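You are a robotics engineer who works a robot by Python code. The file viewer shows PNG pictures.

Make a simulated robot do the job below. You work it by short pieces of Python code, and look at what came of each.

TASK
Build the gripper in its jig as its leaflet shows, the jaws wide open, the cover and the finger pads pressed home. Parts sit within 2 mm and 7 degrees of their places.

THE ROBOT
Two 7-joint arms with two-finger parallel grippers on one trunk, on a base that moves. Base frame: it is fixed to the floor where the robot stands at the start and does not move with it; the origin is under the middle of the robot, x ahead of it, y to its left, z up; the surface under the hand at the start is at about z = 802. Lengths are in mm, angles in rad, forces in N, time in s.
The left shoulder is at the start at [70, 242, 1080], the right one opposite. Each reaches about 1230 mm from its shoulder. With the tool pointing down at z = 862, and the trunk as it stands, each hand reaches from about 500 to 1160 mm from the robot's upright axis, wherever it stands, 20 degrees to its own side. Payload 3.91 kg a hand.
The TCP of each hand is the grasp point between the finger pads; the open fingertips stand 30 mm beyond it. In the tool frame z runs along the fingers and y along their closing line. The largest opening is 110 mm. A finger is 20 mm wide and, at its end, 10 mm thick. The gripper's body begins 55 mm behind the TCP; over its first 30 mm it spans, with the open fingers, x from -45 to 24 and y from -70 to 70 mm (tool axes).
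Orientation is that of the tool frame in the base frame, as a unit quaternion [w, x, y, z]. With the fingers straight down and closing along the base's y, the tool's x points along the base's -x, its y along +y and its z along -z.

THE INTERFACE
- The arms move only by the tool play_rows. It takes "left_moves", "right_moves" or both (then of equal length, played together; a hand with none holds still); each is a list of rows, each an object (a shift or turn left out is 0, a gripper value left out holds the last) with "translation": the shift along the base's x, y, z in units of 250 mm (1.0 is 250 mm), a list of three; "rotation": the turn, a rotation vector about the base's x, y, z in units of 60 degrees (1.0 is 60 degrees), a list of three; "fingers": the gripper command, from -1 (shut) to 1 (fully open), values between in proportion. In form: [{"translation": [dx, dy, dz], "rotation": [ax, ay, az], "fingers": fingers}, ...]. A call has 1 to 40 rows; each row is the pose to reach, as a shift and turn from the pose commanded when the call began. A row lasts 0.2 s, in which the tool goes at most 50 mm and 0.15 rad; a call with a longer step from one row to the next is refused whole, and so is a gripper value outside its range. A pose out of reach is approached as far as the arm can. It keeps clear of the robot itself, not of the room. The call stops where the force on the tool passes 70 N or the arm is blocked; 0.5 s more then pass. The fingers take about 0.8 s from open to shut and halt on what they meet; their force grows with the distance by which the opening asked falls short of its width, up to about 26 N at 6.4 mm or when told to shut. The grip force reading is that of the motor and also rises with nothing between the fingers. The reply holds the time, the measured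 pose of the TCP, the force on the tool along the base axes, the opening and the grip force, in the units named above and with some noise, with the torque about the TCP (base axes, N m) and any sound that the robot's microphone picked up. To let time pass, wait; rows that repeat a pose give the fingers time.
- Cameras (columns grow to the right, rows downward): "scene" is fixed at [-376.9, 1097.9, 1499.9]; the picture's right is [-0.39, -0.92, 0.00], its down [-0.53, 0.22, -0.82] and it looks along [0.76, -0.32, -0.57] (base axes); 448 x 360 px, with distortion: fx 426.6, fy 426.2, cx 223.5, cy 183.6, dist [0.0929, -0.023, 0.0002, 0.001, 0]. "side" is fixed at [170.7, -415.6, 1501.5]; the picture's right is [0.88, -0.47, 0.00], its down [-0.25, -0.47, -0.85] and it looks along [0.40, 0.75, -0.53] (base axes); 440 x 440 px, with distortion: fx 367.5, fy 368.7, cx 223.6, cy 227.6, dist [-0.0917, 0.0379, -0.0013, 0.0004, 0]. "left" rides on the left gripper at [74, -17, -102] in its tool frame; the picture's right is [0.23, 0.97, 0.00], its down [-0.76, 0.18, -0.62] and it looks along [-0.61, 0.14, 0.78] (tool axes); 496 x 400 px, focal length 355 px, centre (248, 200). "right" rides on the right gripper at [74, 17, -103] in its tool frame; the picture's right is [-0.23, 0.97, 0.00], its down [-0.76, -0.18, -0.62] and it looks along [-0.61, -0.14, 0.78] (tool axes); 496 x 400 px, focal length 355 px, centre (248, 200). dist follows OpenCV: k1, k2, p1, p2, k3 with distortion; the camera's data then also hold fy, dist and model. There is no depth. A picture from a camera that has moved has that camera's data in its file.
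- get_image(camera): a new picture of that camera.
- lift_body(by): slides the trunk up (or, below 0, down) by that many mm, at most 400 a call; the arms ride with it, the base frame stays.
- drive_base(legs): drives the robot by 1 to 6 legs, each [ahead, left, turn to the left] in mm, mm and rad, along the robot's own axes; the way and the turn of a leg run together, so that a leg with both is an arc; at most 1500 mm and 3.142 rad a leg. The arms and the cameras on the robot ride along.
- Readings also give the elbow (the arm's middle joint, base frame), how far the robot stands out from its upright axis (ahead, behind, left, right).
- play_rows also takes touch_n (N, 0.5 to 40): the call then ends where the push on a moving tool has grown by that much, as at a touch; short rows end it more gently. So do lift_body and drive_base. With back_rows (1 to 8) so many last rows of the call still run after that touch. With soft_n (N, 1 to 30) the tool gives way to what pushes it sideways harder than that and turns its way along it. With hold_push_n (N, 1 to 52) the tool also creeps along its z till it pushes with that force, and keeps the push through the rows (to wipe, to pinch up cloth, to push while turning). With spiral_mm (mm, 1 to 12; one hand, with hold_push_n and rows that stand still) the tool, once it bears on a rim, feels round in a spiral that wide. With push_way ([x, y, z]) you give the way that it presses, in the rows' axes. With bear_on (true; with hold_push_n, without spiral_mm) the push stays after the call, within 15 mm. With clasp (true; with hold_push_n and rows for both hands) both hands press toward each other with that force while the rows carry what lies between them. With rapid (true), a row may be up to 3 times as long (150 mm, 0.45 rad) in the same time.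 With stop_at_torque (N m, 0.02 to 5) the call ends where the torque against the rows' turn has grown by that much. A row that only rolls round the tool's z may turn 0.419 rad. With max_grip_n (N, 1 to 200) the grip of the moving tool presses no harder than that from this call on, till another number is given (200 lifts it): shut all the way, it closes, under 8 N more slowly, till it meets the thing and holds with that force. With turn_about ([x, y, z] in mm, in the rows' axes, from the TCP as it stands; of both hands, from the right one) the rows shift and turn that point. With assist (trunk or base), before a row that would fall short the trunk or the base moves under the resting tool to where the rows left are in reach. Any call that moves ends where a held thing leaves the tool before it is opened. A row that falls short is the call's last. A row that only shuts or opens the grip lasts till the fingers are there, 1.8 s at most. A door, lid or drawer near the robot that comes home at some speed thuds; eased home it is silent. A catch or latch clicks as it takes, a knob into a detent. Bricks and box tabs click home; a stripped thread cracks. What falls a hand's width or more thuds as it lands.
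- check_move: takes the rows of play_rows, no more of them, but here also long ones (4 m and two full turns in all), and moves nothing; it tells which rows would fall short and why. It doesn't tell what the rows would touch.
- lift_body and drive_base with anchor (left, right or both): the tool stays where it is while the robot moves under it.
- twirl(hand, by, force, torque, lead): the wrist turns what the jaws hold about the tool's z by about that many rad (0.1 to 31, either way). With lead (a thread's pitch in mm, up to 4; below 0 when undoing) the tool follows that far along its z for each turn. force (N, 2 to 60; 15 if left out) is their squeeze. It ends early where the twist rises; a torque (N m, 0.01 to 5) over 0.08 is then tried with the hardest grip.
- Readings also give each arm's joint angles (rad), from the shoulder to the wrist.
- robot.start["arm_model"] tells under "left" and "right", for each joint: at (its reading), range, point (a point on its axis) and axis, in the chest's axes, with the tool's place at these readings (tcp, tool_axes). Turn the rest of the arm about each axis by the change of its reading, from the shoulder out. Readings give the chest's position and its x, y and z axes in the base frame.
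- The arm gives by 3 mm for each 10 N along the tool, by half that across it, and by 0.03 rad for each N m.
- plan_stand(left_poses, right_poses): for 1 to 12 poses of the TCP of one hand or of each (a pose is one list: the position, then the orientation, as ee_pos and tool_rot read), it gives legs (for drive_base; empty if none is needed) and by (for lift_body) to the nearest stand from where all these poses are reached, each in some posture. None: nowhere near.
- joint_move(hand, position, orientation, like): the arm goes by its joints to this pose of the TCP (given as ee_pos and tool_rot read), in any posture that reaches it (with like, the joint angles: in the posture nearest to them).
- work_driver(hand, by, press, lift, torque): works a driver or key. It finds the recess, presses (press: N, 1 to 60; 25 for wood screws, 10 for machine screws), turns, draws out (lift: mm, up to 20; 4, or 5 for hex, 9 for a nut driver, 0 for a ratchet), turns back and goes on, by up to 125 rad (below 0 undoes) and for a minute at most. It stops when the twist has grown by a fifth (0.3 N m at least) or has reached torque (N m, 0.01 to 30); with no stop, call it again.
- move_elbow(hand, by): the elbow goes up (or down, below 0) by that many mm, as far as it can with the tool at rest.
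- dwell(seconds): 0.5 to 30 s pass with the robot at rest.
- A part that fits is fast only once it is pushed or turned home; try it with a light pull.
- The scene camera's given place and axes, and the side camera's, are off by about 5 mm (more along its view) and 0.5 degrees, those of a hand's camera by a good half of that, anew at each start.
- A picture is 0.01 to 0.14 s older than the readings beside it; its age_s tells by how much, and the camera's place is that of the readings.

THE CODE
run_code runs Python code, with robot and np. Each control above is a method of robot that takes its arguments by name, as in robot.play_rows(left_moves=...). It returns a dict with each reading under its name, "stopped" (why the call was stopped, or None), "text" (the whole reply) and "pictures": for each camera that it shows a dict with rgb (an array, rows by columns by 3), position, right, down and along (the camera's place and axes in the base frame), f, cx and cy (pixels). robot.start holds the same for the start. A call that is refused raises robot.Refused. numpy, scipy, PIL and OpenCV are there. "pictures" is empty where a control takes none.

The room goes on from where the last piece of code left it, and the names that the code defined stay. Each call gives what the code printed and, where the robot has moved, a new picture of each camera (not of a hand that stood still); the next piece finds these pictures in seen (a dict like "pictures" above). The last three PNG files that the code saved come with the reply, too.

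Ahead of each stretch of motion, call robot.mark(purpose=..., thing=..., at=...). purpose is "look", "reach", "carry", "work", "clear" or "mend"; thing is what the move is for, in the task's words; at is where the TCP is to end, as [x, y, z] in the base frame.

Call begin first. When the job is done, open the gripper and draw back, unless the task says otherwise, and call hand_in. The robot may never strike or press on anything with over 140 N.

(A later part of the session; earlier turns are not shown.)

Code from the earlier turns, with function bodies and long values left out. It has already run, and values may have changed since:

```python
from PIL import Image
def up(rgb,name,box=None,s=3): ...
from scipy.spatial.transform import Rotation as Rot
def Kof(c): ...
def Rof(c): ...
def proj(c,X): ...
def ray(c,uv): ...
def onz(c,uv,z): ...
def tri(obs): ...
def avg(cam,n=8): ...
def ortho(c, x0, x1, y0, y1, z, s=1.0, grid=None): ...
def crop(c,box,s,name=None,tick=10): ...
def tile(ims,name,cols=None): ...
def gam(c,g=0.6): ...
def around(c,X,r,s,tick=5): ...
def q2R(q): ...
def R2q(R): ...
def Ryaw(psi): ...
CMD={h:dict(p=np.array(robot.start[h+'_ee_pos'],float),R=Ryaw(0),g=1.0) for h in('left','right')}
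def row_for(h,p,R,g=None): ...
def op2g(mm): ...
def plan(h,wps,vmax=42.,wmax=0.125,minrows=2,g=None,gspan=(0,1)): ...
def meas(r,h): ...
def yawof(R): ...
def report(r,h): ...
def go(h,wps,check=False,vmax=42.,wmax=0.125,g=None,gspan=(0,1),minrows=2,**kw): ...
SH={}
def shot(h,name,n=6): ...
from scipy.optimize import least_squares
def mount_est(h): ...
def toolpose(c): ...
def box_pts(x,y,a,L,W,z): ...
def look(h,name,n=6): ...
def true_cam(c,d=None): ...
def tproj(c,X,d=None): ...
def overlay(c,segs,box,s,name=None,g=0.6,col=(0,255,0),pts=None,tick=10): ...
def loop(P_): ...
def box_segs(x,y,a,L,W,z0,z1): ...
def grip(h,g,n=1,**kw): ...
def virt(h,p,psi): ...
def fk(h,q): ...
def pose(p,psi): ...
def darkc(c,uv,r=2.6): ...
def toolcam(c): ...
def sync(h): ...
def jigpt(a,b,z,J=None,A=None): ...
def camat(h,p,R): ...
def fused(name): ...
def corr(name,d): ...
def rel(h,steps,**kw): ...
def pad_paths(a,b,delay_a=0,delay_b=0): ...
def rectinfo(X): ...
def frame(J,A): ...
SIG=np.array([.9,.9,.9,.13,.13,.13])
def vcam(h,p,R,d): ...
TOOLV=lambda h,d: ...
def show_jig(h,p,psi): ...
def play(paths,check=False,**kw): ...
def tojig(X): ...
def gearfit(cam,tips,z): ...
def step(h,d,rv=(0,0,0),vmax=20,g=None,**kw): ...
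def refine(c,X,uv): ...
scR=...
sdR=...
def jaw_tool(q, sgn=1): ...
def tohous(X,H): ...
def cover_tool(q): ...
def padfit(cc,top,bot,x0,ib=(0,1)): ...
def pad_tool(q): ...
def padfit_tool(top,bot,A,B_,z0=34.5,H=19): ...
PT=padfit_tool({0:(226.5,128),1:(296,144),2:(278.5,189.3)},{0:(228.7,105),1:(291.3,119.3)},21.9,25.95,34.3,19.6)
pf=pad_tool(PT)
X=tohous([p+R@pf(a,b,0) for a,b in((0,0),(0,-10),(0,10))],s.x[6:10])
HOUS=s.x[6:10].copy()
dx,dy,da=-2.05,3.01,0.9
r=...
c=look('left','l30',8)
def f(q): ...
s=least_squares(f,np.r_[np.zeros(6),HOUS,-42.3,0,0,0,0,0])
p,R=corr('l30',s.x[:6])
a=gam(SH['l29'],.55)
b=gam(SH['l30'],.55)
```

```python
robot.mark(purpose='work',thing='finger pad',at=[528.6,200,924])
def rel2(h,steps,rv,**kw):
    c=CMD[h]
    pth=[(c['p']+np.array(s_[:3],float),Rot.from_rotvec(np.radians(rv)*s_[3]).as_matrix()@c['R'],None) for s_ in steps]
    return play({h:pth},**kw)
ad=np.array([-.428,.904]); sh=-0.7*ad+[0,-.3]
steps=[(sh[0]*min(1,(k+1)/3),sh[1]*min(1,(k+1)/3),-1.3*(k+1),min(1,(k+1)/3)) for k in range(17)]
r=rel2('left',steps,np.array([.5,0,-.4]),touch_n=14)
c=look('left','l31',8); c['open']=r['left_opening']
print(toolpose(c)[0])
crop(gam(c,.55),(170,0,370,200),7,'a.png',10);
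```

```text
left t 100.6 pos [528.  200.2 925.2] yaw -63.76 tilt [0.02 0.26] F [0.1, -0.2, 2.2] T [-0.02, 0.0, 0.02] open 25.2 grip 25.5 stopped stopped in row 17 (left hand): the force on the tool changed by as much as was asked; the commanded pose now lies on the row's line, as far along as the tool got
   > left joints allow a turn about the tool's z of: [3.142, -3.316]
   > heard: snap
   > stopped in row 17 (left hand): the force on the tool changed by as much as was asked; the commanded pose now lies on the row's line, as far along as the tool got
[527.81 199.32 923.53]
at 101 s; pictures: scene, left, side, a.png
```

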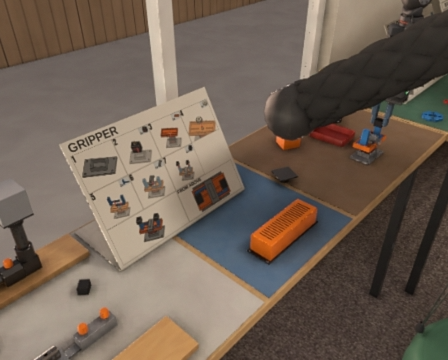

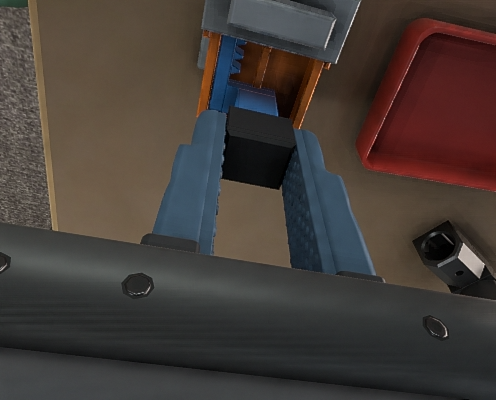

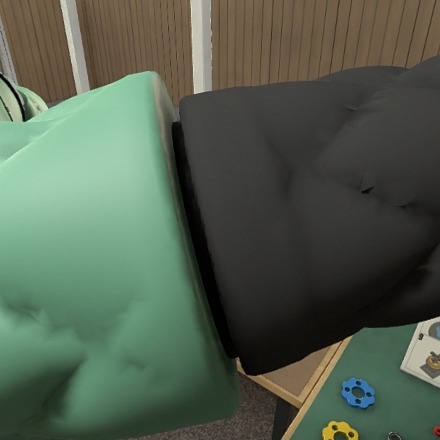

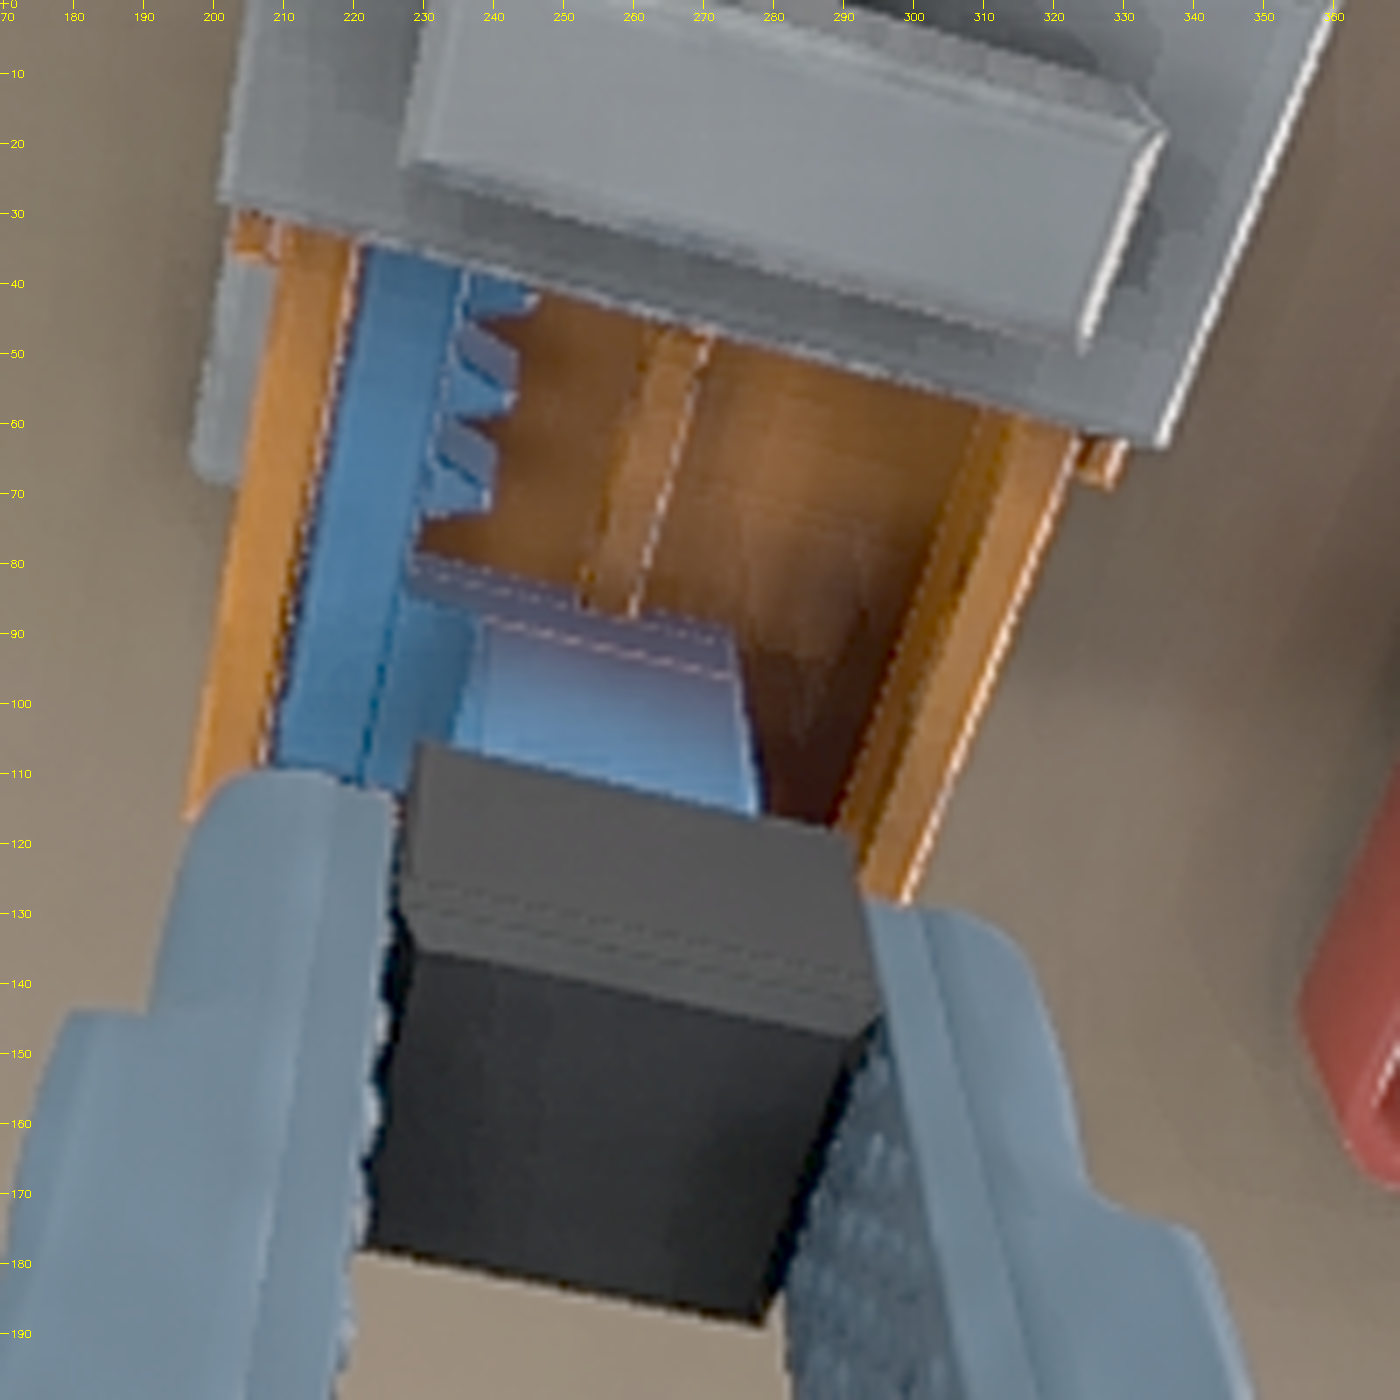

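```python
def mk_asm(q,name,h='left'):
    d=q[:6]; H=q[6:8]; ha=q[8]; zr=q[9]; ta,tb=q[10:12]
    cc=camat(h,*corr(name,d))
    Rh=Rot.from_euler('z',ha,degrees=True).as_matrix()@Rot.from_euler('xy',[ta,tb],degrees=True).as_matrix()
    hp=lambda a,b,z: np.r_[H,zr]+Rh@np.array([a,b,z])
    def online(uv,A,B_):
        u=proj(cc,[A,B_]); t=(u[1]-u[0])/np.linalg.norm(u[1]-u[0]); return np.array([np.array([-t[1],t[0]])@(np.array(x)-u[0]) for x in uv])
    return cc,hp,online,Rh
def f(q):
    cc,hp,online,Rh=mk_asm(q,'l31'); a0,b0,ya=q[12:15]
    Rj=Rot.from_euler('z',ya,degrees=True).as_matrix()
    jp=lambda a,b,z: hp(*(np.array([a0,b0,-9.45])+Rj@np.array([a,b,z])))
    res=[(proj(cc,[hp(-54.95,26,-.7)])-[(195.3,117.3)]).ravel()/.6,
      online([(322,68),(299.5,127)],hp(-54.95,-26,-.7),hp(0,-26,-.7))/.5,online([(209,42),(197,108)],hp(-54.95,26,-.7),hp(0,26,-.7))/.5,
      (proj(cc,[jp(7,9,9),jp(7,-9,9),jp(7,-9,0)])-[(238.7,88.3),(274.7,96.7),(274,89.3)]).ravel()/.5,
      (proj(cc,[jp(-7+21.93+k*2*np.pi,10,8.1) for k in range(3)])-[(239.5,71.7),(242.7,57.3),(246.3,42.5)]).ravel()/.7,
      online([(278.3,115.5)],jp(7,-9,9),jp(7,-9,55))/.4,
      (proj(cc,[hp(-13,30,2.7),hp(-13,-30,2.7),hp(-6,-20,14.4),hp(6,-20,14.4)])-[(200.3,28),(336.3,64),(324.7,49.7),(336.3,18.5)]).ravel()/.7,
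      (proj(cc,[jigpt(-49.2,31.2,806)])-[(197.7,67.5)]).ravel()/1.,
      q[:6]/SIG,(q[6:10]-HOUS)/[1,1,.5,.7],[(a0+42.5)/1.5,b0/.4,ya/.5,q[10]/1.5,q[11]/2]]
    return np.concatenate(res)
s=least_squares(f,np.r_[np.zeros(6),HOUS,0,0,-42.3,0,0]); print(s.x); print(s.fun)
print(np.sqrt(np.diag(np.linalg.inv(s.jac.T@s.jac))))
cc,hp,online,Rh=mk_asm(s.x,'l31'); p,R=corr('l31',s.x[:6])
print('pad bottom in housing',Rh.T@(p+R@pf(0,0,0)-hp(0,0,0)))
# the leaflet's own position of the rack teeth
go('left',[((528,200,965),-63.7),((420,640,985),-40),((292,1128,900),-19.3),((293,1130,837),-19.3)],check=True)
```

```text
[  0.73  -0.25  -0.45  -0.02  -0.04   0.02 510.15 237.96 115.39 861.24   0.77  -0.51 -42.38  -0.22   0.47]
[ 0.63 -0.11  0.01 -0.29  0.77 -0.53 -0.87  0.19  0.61  0.42 -0.48  0.52  0.64 -1.36  0.53 -0.41  0.07  0.14 -0.38  0.72  0.41 -1.53 -0.41  0.06  0.54  0.46
 -0.55  0.35  0.39  0.81 -0.28 -0.5  -0.13 -0.31  0.12 -0.    0.13 -0.25  0.5   0.08 -0.55  0.94  0.51 -0.26]
[0.47 0.51 0.64 0.13 0.13 0.13 0.47 0.48 0.22 0.58 0.44 0.55 0.2  0.14 0.37]
pad bottom in housing [-42.42   0.18  28.69]
every row is in reach
at 101 s; pictures: scene, side
```

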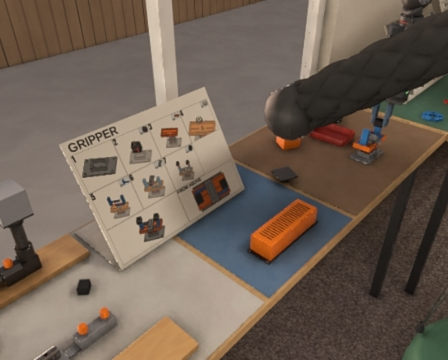

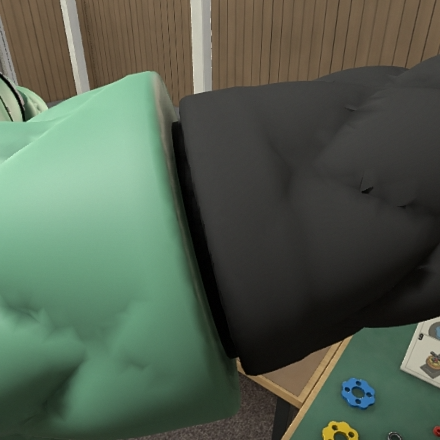

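```python
c5=camat('left',*fused('l5')); c5['rgb']=SH['l5']['rgb']
print('box on post',tri([(scR,(9,203)),(sdR,(91,138))]))
print('knobs',tri([(scR,(103.7,313)),(c5,(413,17))]),tri([(scR,(82,328)),(c5,(451,28))]))
print('rod base',onz(sdR,[(50,176),(59,181)],802))
print('psu top',tri([(scR,(296,199.3)),(sdR,(124.5,241))]))
Image.fromarray(ortho(gam(c5,.8),150,480,1020,1350,802,3,50)).save('a.png')
```

```text
box on post (array([ 381.42, 1223.95, 1000.57]), [array([-0.2, -0.4]), array([-0.1,  0.2])])
knobs (array([ 185.27, 1105.38,  840.27]), [array([1. , 0.2]), array([0.5, 1.7])]) (array([ 165.84, 1146.57,  843.  ]), [array([0.9, 0.3]), array([0.4, 1.5])])
rod base [[ 181.33 1386.9   802.  ]
 [ 213.58 1303.67  802.  ]]
psu top (array([342.83, 594.82, 846.79]), [array([-0.2, -0.3]), array([-0.2,  0.2])])
at 101 s; pictures: a.png
```

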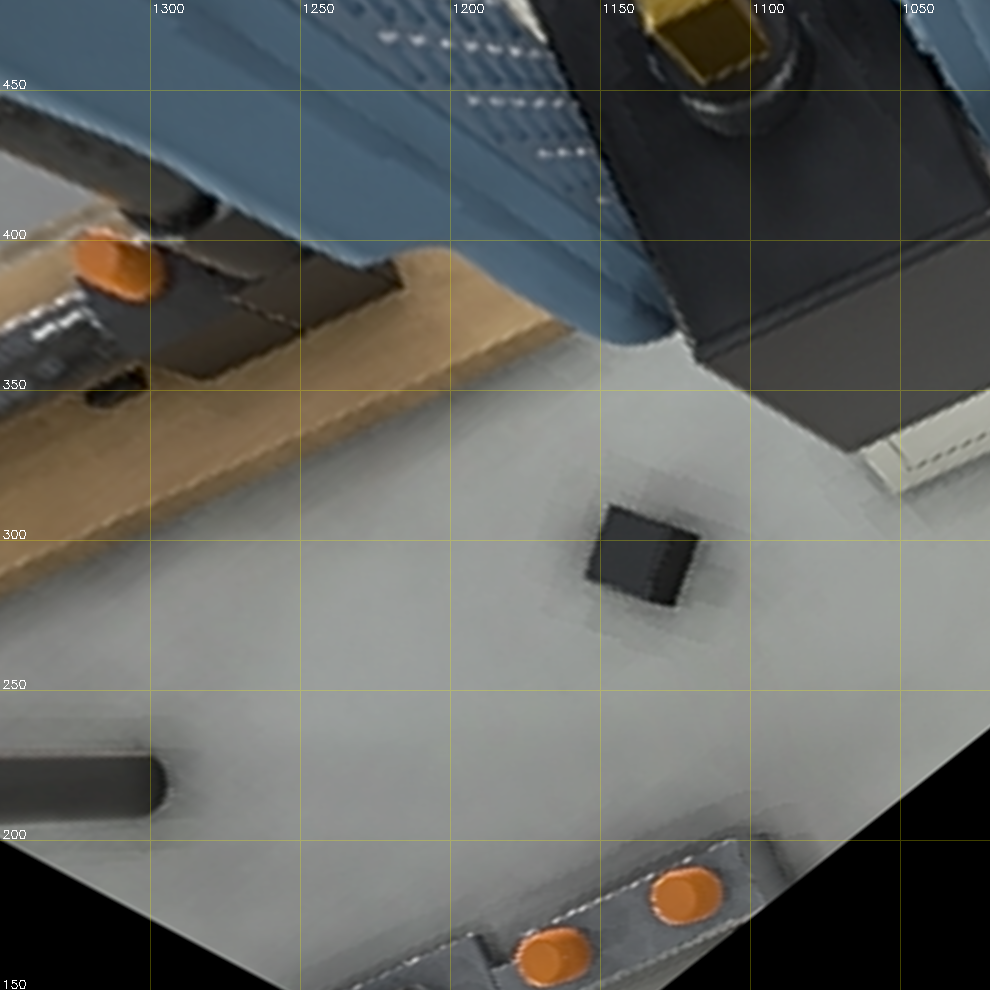

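```python
robot.mark(purpose='clear',thing='finger pad',at=[528,200,965])
sh=-0.6*ad
r=rel('left',[(sh[0],sh[1],.5,0,-1)]+[(sh[0],sh[1],.5,0,op2g(42))]*2)
c=look('left','l32',4); c['open']=r['left_opening']
crop(gam(c,.55),(170,0,370,200),6,'b.png',10);
p0=CMD['left']['p'].copy()
robot.mark(purpose='reach',thing='finger pad',at=[293,1130.6,837])
pth=plan('left',[(p0+[0,0,30],-63.5),(p0+[-8,30,46],-60),((385,660,975),5),((292,1000,945),57),((292,1127,895),70.7)],vmax=45,wmax=.135); print(len(pth))
r=play({'left':pth})
c=look('left','l33',8); c['open']=r['left_opening']
print(toolpose(c)[0],r['left_joint angles'],r['left_elbow'])
crop(gam(c,.45),(205,55,305,145),12,'c.png',5);
```

```text
left t 101.4 pos [528.4 200.2 924.8] yaw -63.76 tilt [-0.04  0.16] F [0.8, -0.5, 0.0] T [-0.02, 0.0, 0.02] open 42.5 grip 0.0 stopped None
   > left joints allow a turn about the tool's z of: [3.142, -3.316]
24
left t 106.8 pos [ 293.5 1127.8  893.4] yaw 70.88 tilt [ 0.23 -0.12] F [0.3, 0.7, 0.0] T [-0.01, 0.01, 0.0] open 42.5 grip 0.0 stopped None
   > left joints allow a turn about the tool's z of: [3.316, -2.618]
[ 294.07 1125.79  893.17] [0.527, 1.648, -1.487, 0.984, 2.299, -0.866, 0.298] [69.6, 786.0, 1393.6]
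at 107 s; pictures: scene, left, side, b.png, c.png
```

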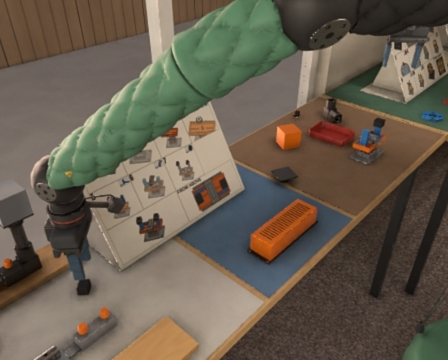

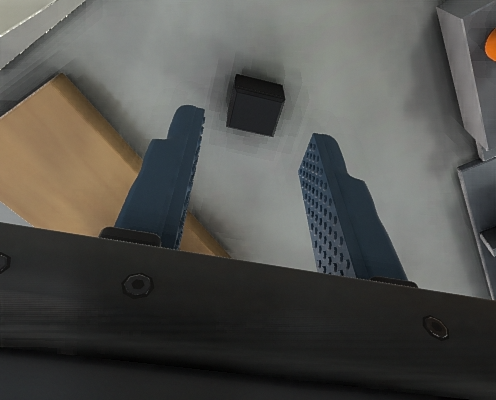

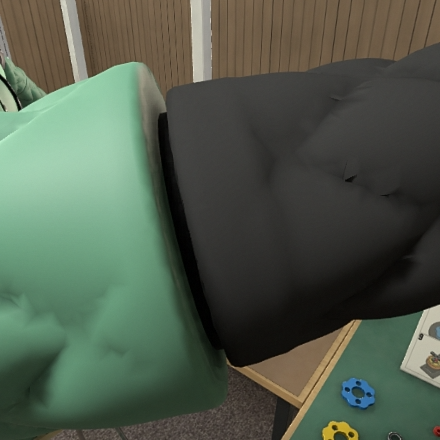

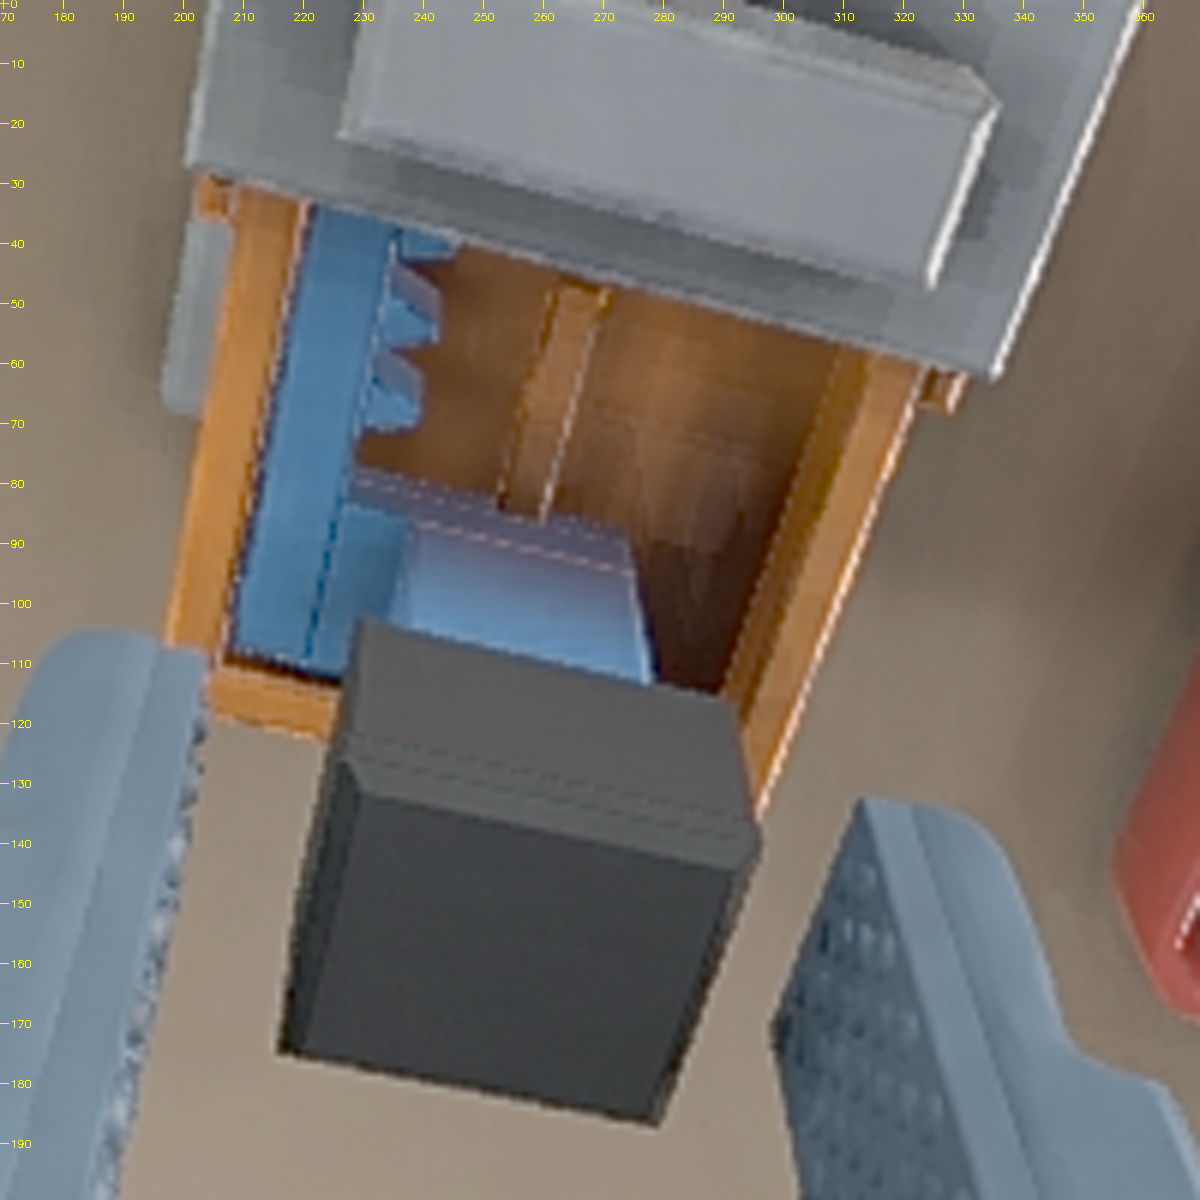

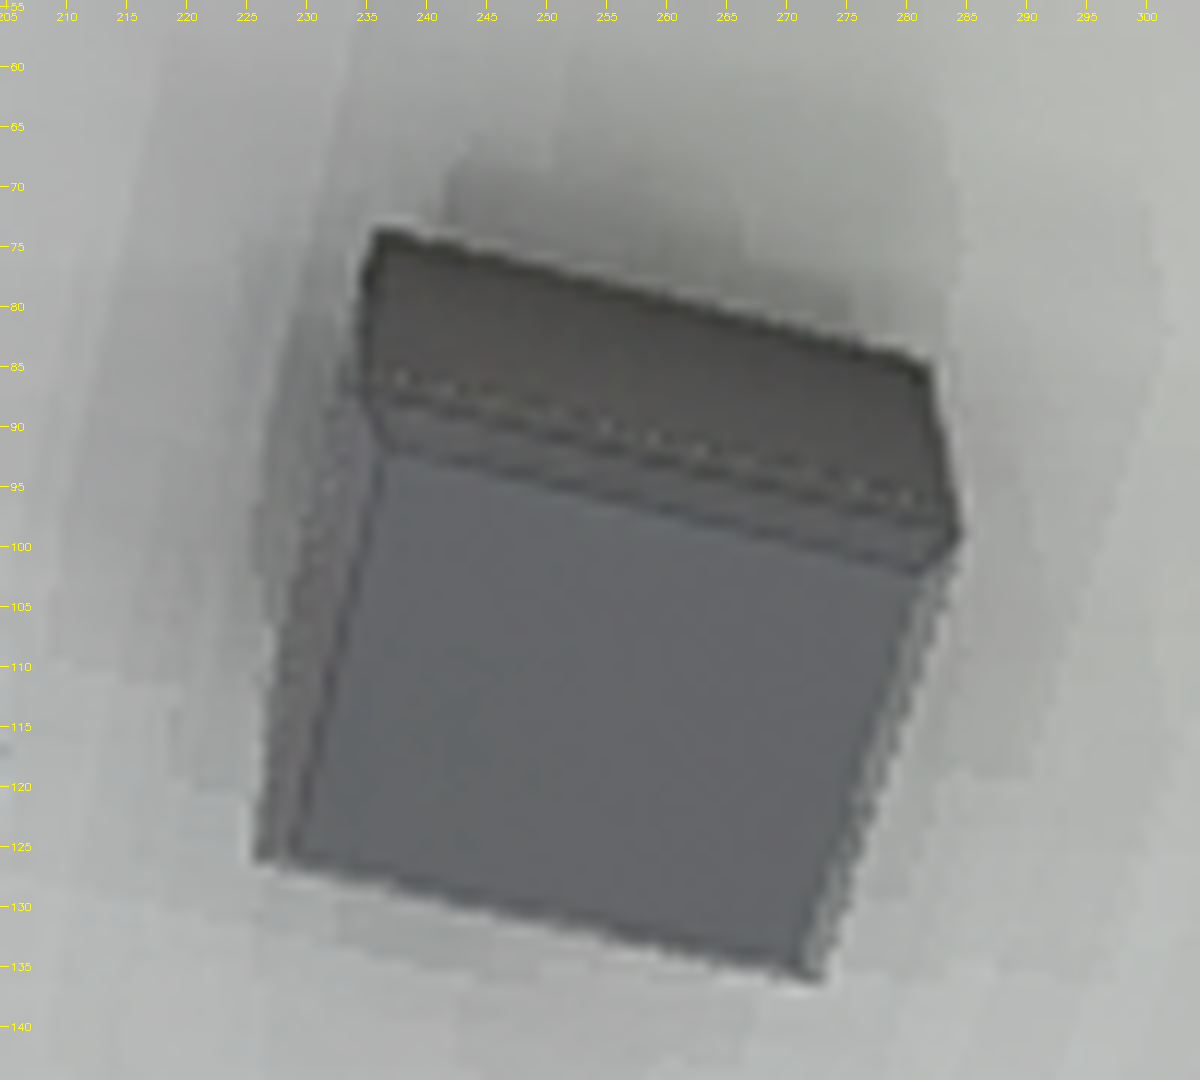

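```python
cc=camat('left',*fused('l33'))
PAD2=padfit(cc,[(233.7,87),(285,98.3),(273.2,136.7),(225.3,126.3)],[(235.3,73.2),(282.3,84.3)],[293,1130,70.7])
assert abs(PAD2[4]-25.9)<1 and abs(PAD2[3]-21.8)<1
tl=np.r_[PAD2[:2],837.3]+CMD['left']['p']-fused('l33')[0]; psi=PAD2[2]+70.7-yawof(fused('l33')[1]); print(tl,psi)
r=go('left',[(tl+[0,-.5,25],psi),(tl,psi)],vmax=20,g=op2g(39))
c=look('left','l34',4); c['open']=r['left_opening']
print(toolpose(c)[0])
crop(gam(c,.45),(195,85,325,195),10,'c.png',5);
```

```text
[ 294.05 1133.63   71.05   21.98   26.23   19.38  802.7 ] [ 0.16 -0.51 -0.06  0.52 -0.03 -0.29  0.25  0.32 -0.38  0.05  0.05 -0.09 -0.  ]
[ 292.27 1133.83  839.01] 70.89731527534363
left t 108.6 pos [ 292.4 1133.9  837.6] yaw 71.20 tilt [0.09 0.07] F [0.5, 0.2, -0.1] T [0.04, 0.0, -0.02] open 39.1 grip 0.0 stopped None
   > left joints allow a turn about the tool's z of: [3.142, -2.793]
[ 293.55 1133.61  837.13]
at 109 s; pictures: scene, left, side, c.png
```

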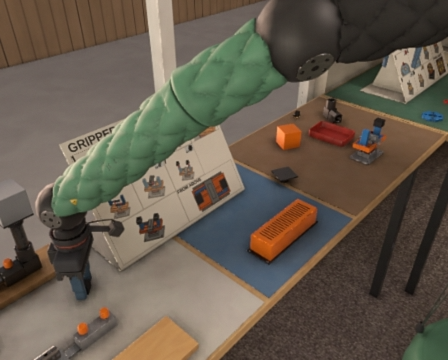

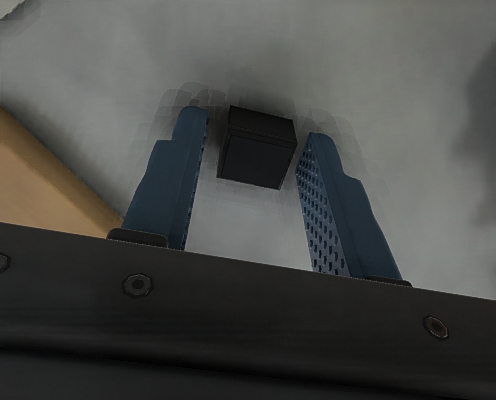

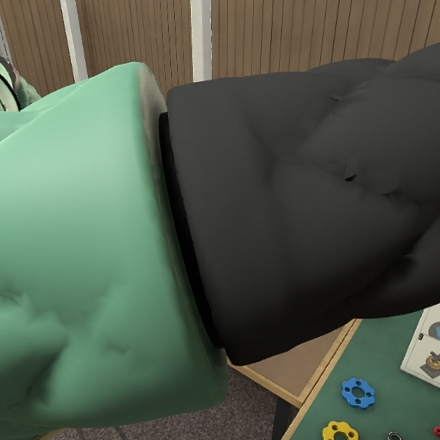

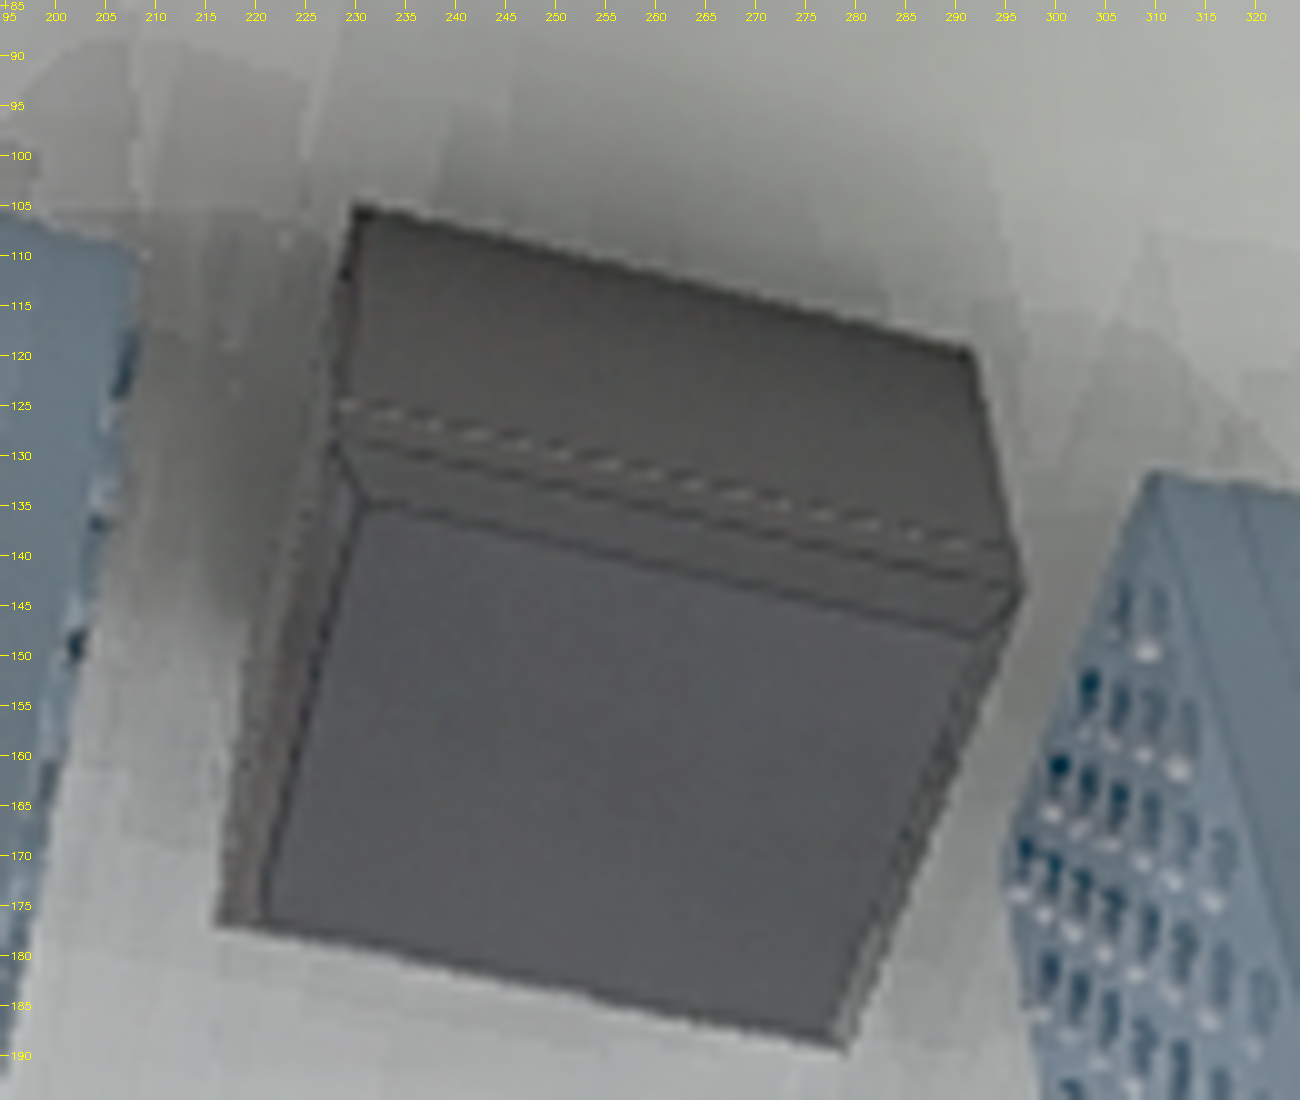

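```python
r=rel('left',[(0,0,0,0,-1)])
assert 23.5<r['left_opening']<27
psi=-63.9
hp=frame([510.2,237.9],115.4); tl=hp(42.4,0,947.5)+[-.7,.7,0]
robot.mark(purpose='carry',thing='finger pad',at=[492,276.2,924])
pth=plan('left',[((291,1124,880),70),((290,1000,940),57),((380,660,975),4),(tl+[-8,26,18],psi+3),(tl,psi)],vmax=45,wmax=.135); print(len(pth))
r=play({'left':pth})
c=look('left','l35',8); c['open']=r['left_opening']
print(toolpose(c)[0],r['left_joint angles'],r['left_elbow'])
crop(gam(c,.55),(170,0,370,200),7,'a.png',10);
```

```text
left t 109.4 pos [ 292.4 1133.7  838. ] yaw 70.94 tilt [-0.09 -0.07] F [0.6, -0.4, -0.2] T [0.0, 0.02, 0.04] open 25.4 grip 26.1 stopped None
   > left joints allow a turn about the tool's z of: [3.142, -2.793]
23
left t 114.6 pos [491.6 277.  946.9] yaw -63.76 tilt [ 0.1  -0.06] F [-0.3, -0.1, 0.7] T [0.0, -0.01, -0.02] open 25.4 grip 25.9 stopped None
   > left joints allow a turn about the tool's z of: [3.142, -3.316]
[491.93 275.66 945.84] [0.593, 1.101, -1.063, 2.334, 1.002, -1.555, 0.012] [240.0, 709.1, 1166.5]
at 115 s; pictures: scene, left, side, a.png
```

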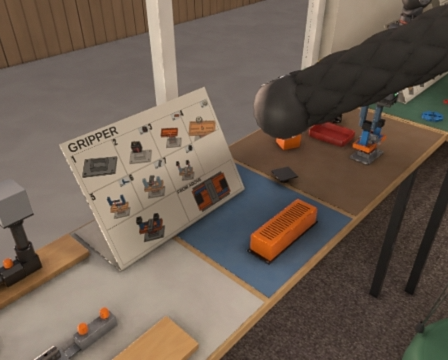

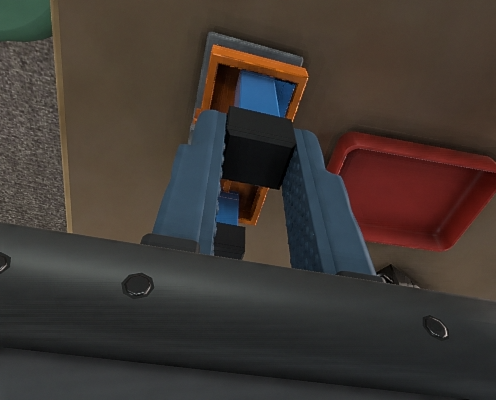

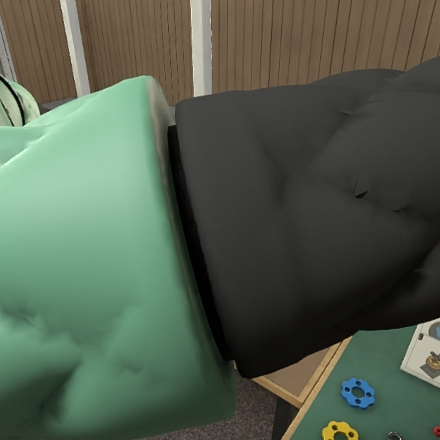

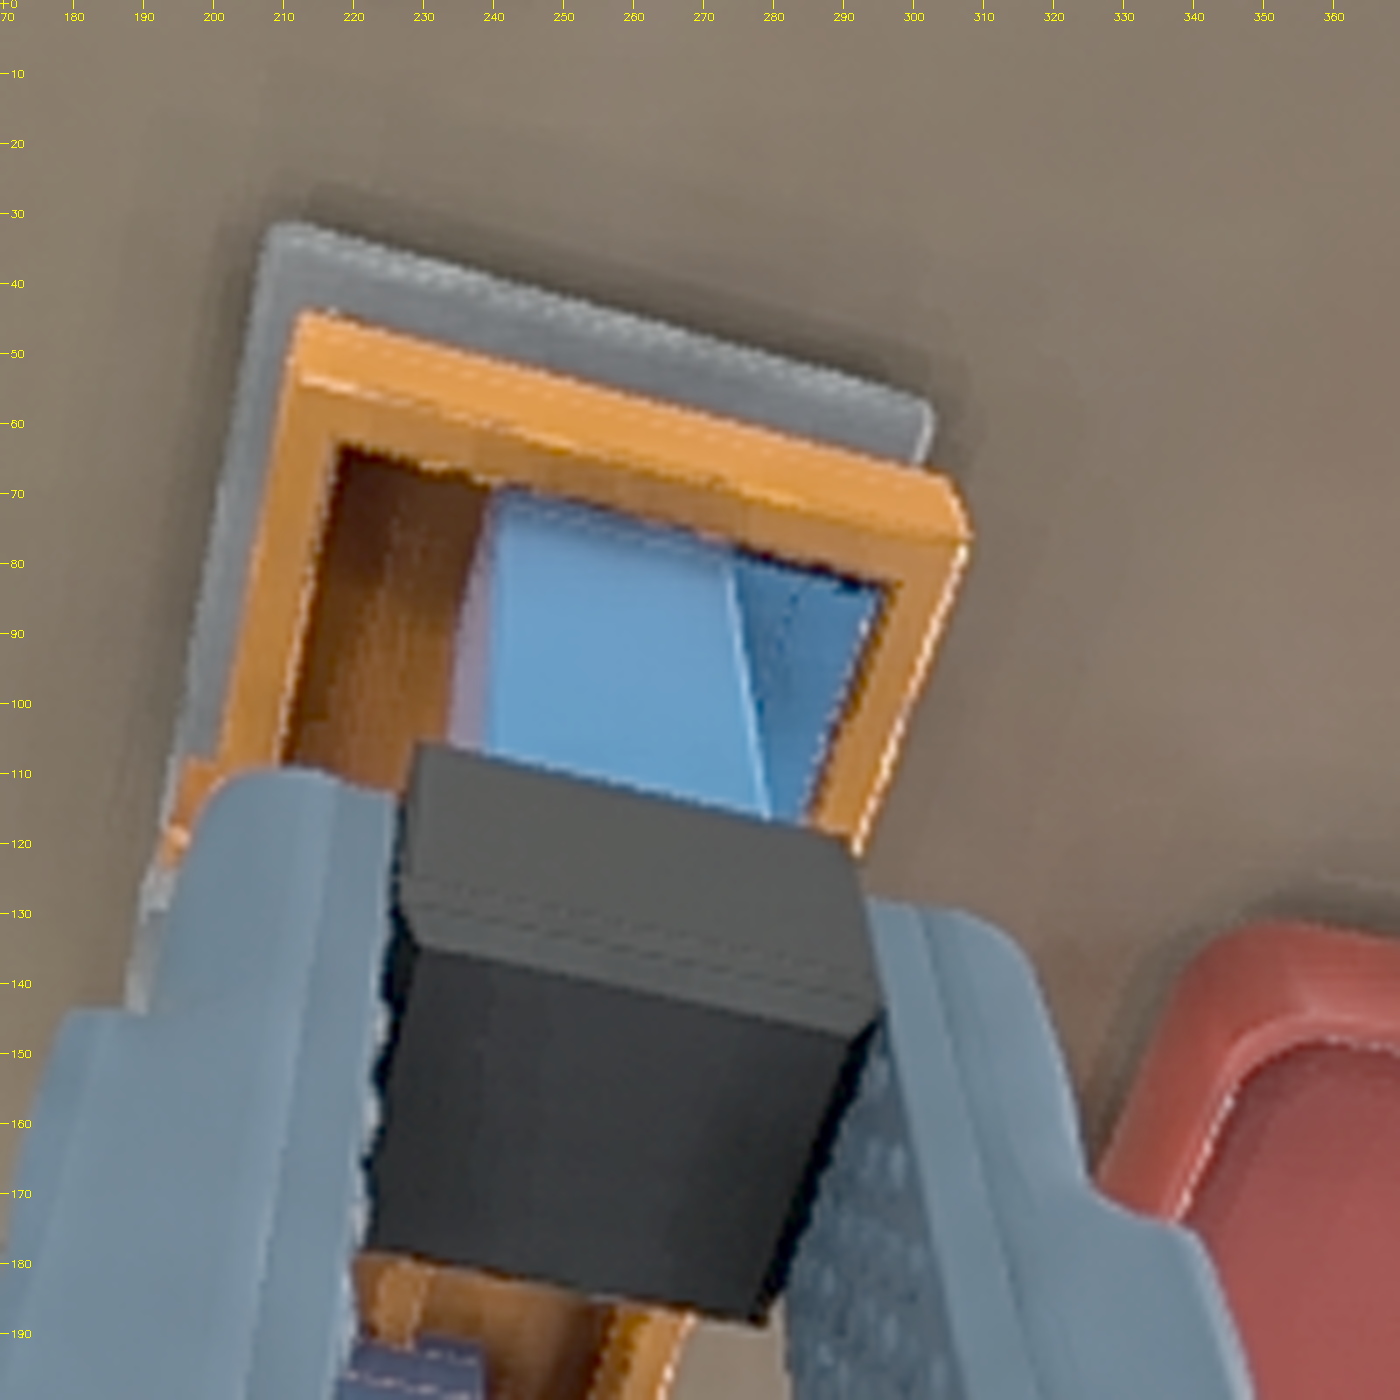

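```python
c=SH['l35']
tile([crop(gam(c,.55),(205,175,285,265),10,tick=5),crop(gam(c,.55),(225,55,305,125),11,tick=5)],'a.png')
def f(q):
    cc,hp,online,Rh=mk_asm(q,'l35'); a0,b0,ya=q[12:15]
    Rj=Rot.from_euler('z',ya,degrees=True).as_matrix()
    jp=lambda a,b,z: hp(*(np.array([a0,b0,-9.45])+Rj@np.array([a,b,z])))
    res=[(proj(cc,[hp(54.95,26,-.7),hp(54.95,-26,-.7),hp(54.95,26,-14.2),hp(54.95,-26,-14.2),hp(50.35,21.35,-.7),hp(50.35,-21.35,-.7),hp(-54.95,-26,-.7)])-[(210.3,53),(308.7,76.3),(212,43.7),(305.5,67.3),(217.7,62.7),(296.5,82.5),(257.7,225.7)]).ravel()/.6,
      online([(304,90),(293,121),(268,190)],hp(54.95,-26,-.7),hp(0,-26,-.7))/.5,online([(208,65),(200.7,107)],hp(54.95,26,-.7),hp(0,26,-.7))/.5,
      (proj(cc,[jp(7,9,9),jp(7,-9,9),jp(7,-20.85,8.6)])-[(240.3,70.7),(273.3,79),(295,84.5)]).ravel()/.6,
      online([(279.8,116.5)],jp(7,-9,9),jp(7,-9,55))/.4,online([(239.3,106.5)],jp(7,9,9),jp(7,9,55))/.6,online([(233,104.5)],jp(-7,9,9),jp(-7,9,55))/.4,
      online([(215,32),(295,53.5)],jigpt(50,32,802.5),jigpt(50,-32,802.5))/.6,online([(205,45),(196,100)],jigpt(50,32,805.5),jigpt(0,32,805.5))/.6,
      q[:6]/SIG,(q[6:10]-HOUS)/[1,1,.5,.7],[(a0-42.5)/1.5,b0/.4,ya/.5,q[10]/.5,q[11]/.5]]
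    f.jp=jp
    return np.concatenate(res)
s=least_squares(f,np.r_[np.zeros(6),HOUS,0,0,42.3,0,0]); print(s.x); print(f(s.x))
print(np.sqrt(np.diag(np.linalg.inv(s.jac.T@s.jac))))
cc,hp,online,Rh=mk_asm(s.x,'l35'); p,R=corr('l35',s.x[:6]); print(p,yawof(R),np.degrees(R[:2,2]))
X=[Rh.T@(p+R@pf(a,b,0)-hp(0,0,0)) for a,b in((0,0),(0,-10),(0,10))]
print('pad bottom in housing',X[0],'pad yaw',np.degrees(np.arctan2(-(X[1][0]-X[2][0]),X[1][1]-X[2][1])),'post',s.x[12:15])
```

```text
[  0.21  -1.18  -0.29  -0.04  -0.06  -0.08 510.75 237.92 115.93 861.26   0.46  -0.15  42.33   0.42  -0.49]
[-0.28 -1.63 -0.31 -0.34  0.23  0.78 -0.53 -0.05 -0.13  1.05  1.22 -0.02 -2.38 -0.26 -0.66 -0.35  1.31 -0.06  0.5  -0.28  0.18  0.43  0.21 -0.1  -0.53 -0.38
 -0.85  1.65  0.42 -1.04  0.69 -0.68  0.24 -1.31 -0.32 -0.34 -0.44 -0.65  0.6   0.08  0.84  0.53 -0.11  1.05 -0.99  0.92 -0.3 ]
[0.37 0.38 0.62 0.12 0.12 0.12 0.31 0.31 0.18 0.57 0.26 0.31 0.22 0.16 0.41]
[491.98 275.15 946.08] -63.7875707245838 [ 0.16 -0.15]
pad bottom in housing [41.57  1.04 50.33] pad yaw -0.469254826505649 post [42.33  0.42 -0.49]
at 115 s; pictures: a.png
```

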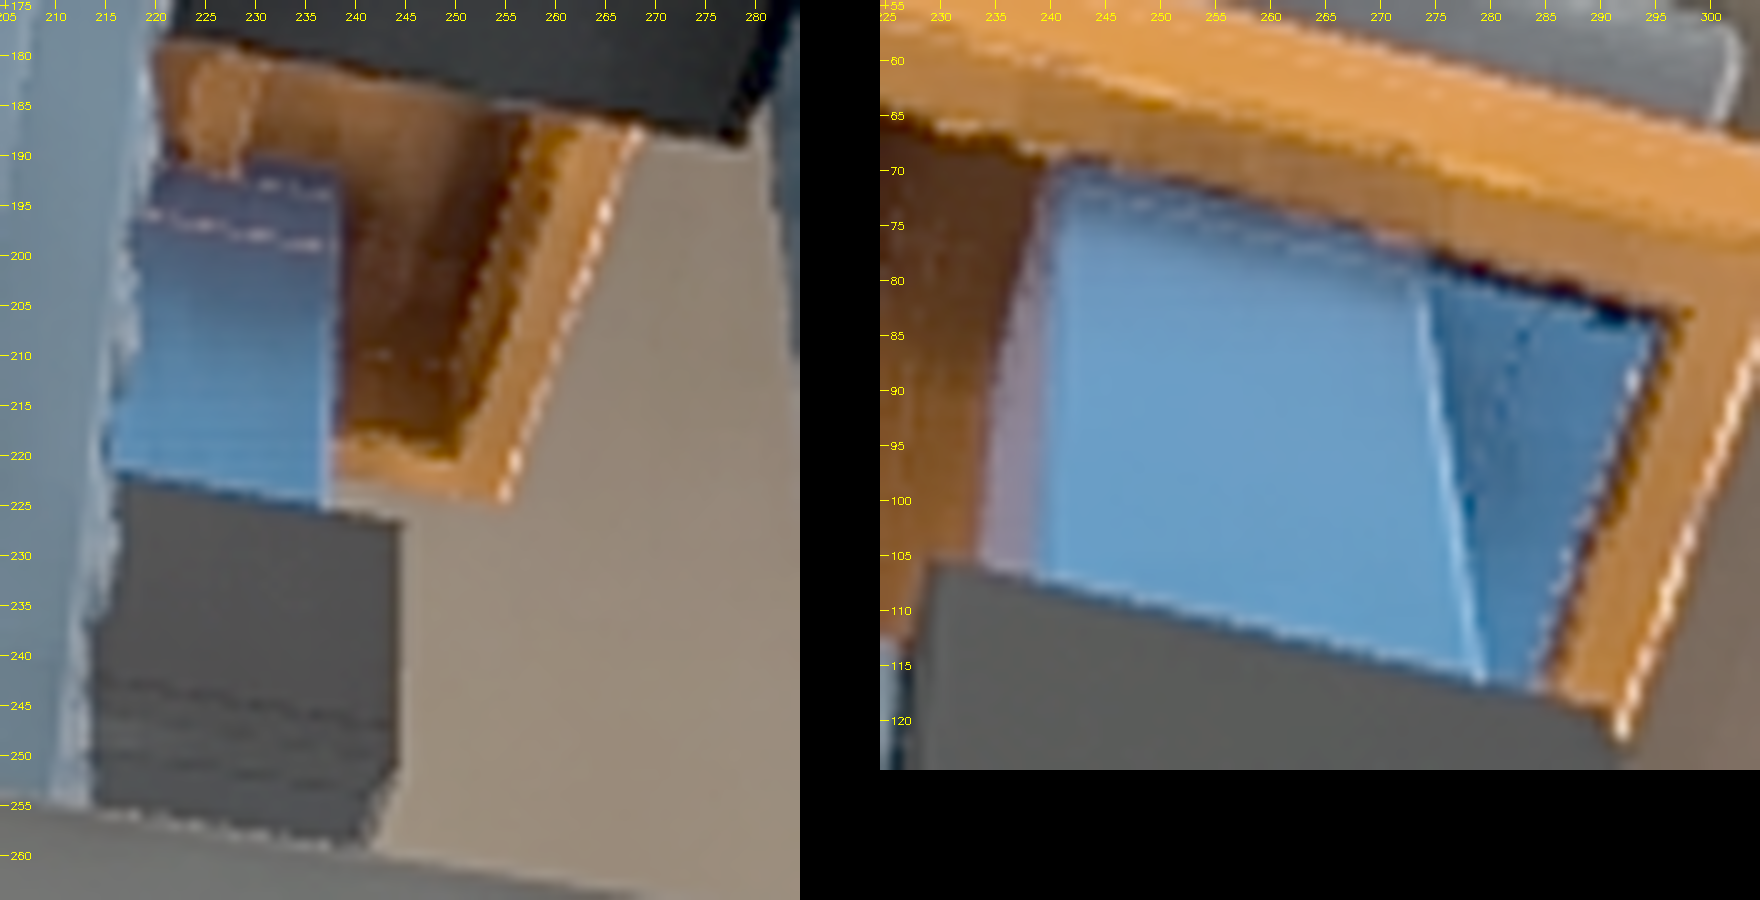

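```python
def f(q):
    cc,hp,online,Rh=mk_asm(q,'l35'); a0,b0,ya,a1,b1,zp=q[12:18]
    Rj=Rot.from_euler('z',ya,degrees=True).as_matrix()
    jp=lambda a,b,z: hp(*(np.array([a0,b0,-9.45])+Rj@np.array([a,b,z])))
    ap=lambda a,b,z: hp(a1+a,b1+b,z-9.45)
    res=[(proj(cc,[hp(54.95,26,-.7),hp(54.95,-26,-.7),hp(54.95,26,-14.2),hp(54.95,-26,-14.2),hp(50.35,21.35,-.7),hp(50.35,-21.35,-.7),hp(-54.95,-26,-.7),hp(-50.35,-21.35,-.7)])-[(210.3,53),(308.7,76.3),(212,43.7),(305.5,67.3),(217.7,62.7),(296.7,82.7),(255.4,225.2),(250,220.3)]).ravel()/.6,
      online([(304,90),(293,121),(268.8,188)],hp(54.95,-26,-.7),hp(0,-26,-.7))/.5,online([(208,65),(200.7,107)],hp(54.95,26,-.7),hp(0,26,-.7))/.5,
      (proj(cc,[jp(7,9,9),jp(7,-9,9),jp(7,-20.85,8.6)])-[(240.5,71.8),(273.6,79.8),(295,84.7)]).ravel()/.5,
      online([(279.8,116.5)],jp(7,-9,9),jp(7,-9,55))/.4,online([(239.8,106.5)],jp(7,9,9),jp(7,9,55))/.6,online([(233.3,104.5)],jp(-7,9,9),jp(-7,9,55))/.4,
      (proj(cc,[ap(7,-9,0),ap(7,-9,9),ap(10.9,-13,zp)])-[(238.3,191.3),(238.3,199.3),(244.8,226.5)]).ravel()/.5,
      online([(215,32),(295,53.5)],jigpt(50,32,802.5),jigpt(50,-32,802.5))/.6,online([(205,45),(196,100)],jigpt(50,32,805.5),jigpt(0,32,805.5))/.6,
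      q[:6]/SIG,(q[6:10]-HOUS)/[1,1,.5,.7],[(a0-42.5)/1.5,b0/.4,ya/.5,q[10]/.5,q[11]/.5]]
    return np.concatenate(res)
s=least_squares(f,np.r_[np.zeros(6),HOUS,0,0,42.3,0,0,-42.3,0,38]); print(s.x); print(f(s.x))
print(np.sqrt(np.diag(np.linalg.inv(s.jac.T@s.jac))))
cc,hp,online,Rh=mk_asm(s.x,'l35'); p,R=corr('l35',s.x[:6]); print(p,yawof(R),np.degrees(R[:2,2]))
X=[Rh.T@(p+R@pf(a,b,0)-hp(0,0,0)) for a,b in((0,0),(0,-10),(0,10))]
print('pad bottom in housing',X[0],'pad yaw',np.degrees(np.arctan2(-(X[1][0]-X[2][0]),X[1][1]-X[2][1])),'post',s.x[12:15])
```

```text
[  0.22  -1.18  -0.34  -0.05  -0.06  -0.06 510.51 237.78 115.58 861.31   0.53  -0.17  42.03   0.24  -0.16 -41.25   0.37  38.23]
[-0.04 -1.97 -0.3   0.36  0.41  0.41 -0.56  0.59  0.    0.81  0.85  0.23 -0.15  0.67  0.93 -0.8  -0.55 -0.67 -0.13 -0.03 -0.03 -0.39 -0.53  0.19  0.09  0.1
  0.39 -0.11 -1.11  1.45 -0.16 -0.25 -0.6   0.26  0.68  0.    0.44 -1.08  0.66 -0.75  0.25 -1.31 -0.38 -0.35 -0.45 -0.47  0.36 -0.06  0.14  0.59 -0.31  0.59
 -0.33  1.06 -0.35]
[0.37 0.38 0.62 0.12 0.12 0.12 0.31 0.31 0.17 0.57 0.24 0.28 0.2  0.15 0.39 0.4  0.26 0.57]
[491.99 275.15 946.02] -63.763788142798056 [ 0.16 -0.15]
pad bottom in housing [41.6   1.06 50.22] pad yaw -0.09518988906909785 post [42.03  0.24 -0.16]
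at 115 s; pictures: none, as the robot has not moved
```

```python
HOUS=s.x[6:10].copy()
robot.mark(purpose='work',thing='finger pad',at=[491.8,276.8,924])
zs=[.7,1.8,3,4.2,5.4,6.7,8,9.5,11,13,15,17,19,20.5,22,23.3,24.6,25.9,27.2,28.5,29.8]
steps=[]
for z in zs:
    o=np.array([.53,.75])+np.array([-.432,.902])*1.1*np.clip((z-10)/7,0,1)
    steps.append((o[0],o[1],-z,-.07))
r=rel('left',steps,touch_n=14)
c=look('left','l36',8); c['open']=r['left_opening']
print(toolpose(c)[0])
crop(gam(c,.55),(170,20,340,265),6,'a.png',10);
```

```text
left t 119.5 pos [493.  277.8 924.6] yaw -63.76 tilt [ 0.11 -0.47] F [-1.3, -0.8, 3.7] T [0.0, 0.09, -0.05] open 25.3 grip 25.7 stopped stopped in row 21 (left hand): the force on the tool changed by as much as was asked; the commanded pose now lies on the row's line, as far along as the tool got
   > left joints allow a turn about the tool's z of: [3.142, -3.491]
   > heard: snap
   > stopped in row 21 (left hand): the force on the tool changed by as much as was asked; the commanded pose now lies on the row's line, as far along as the tool got
[490.69 278.4  922.1 ]
at 119 s; pictures: scene, left, side, a.png
```

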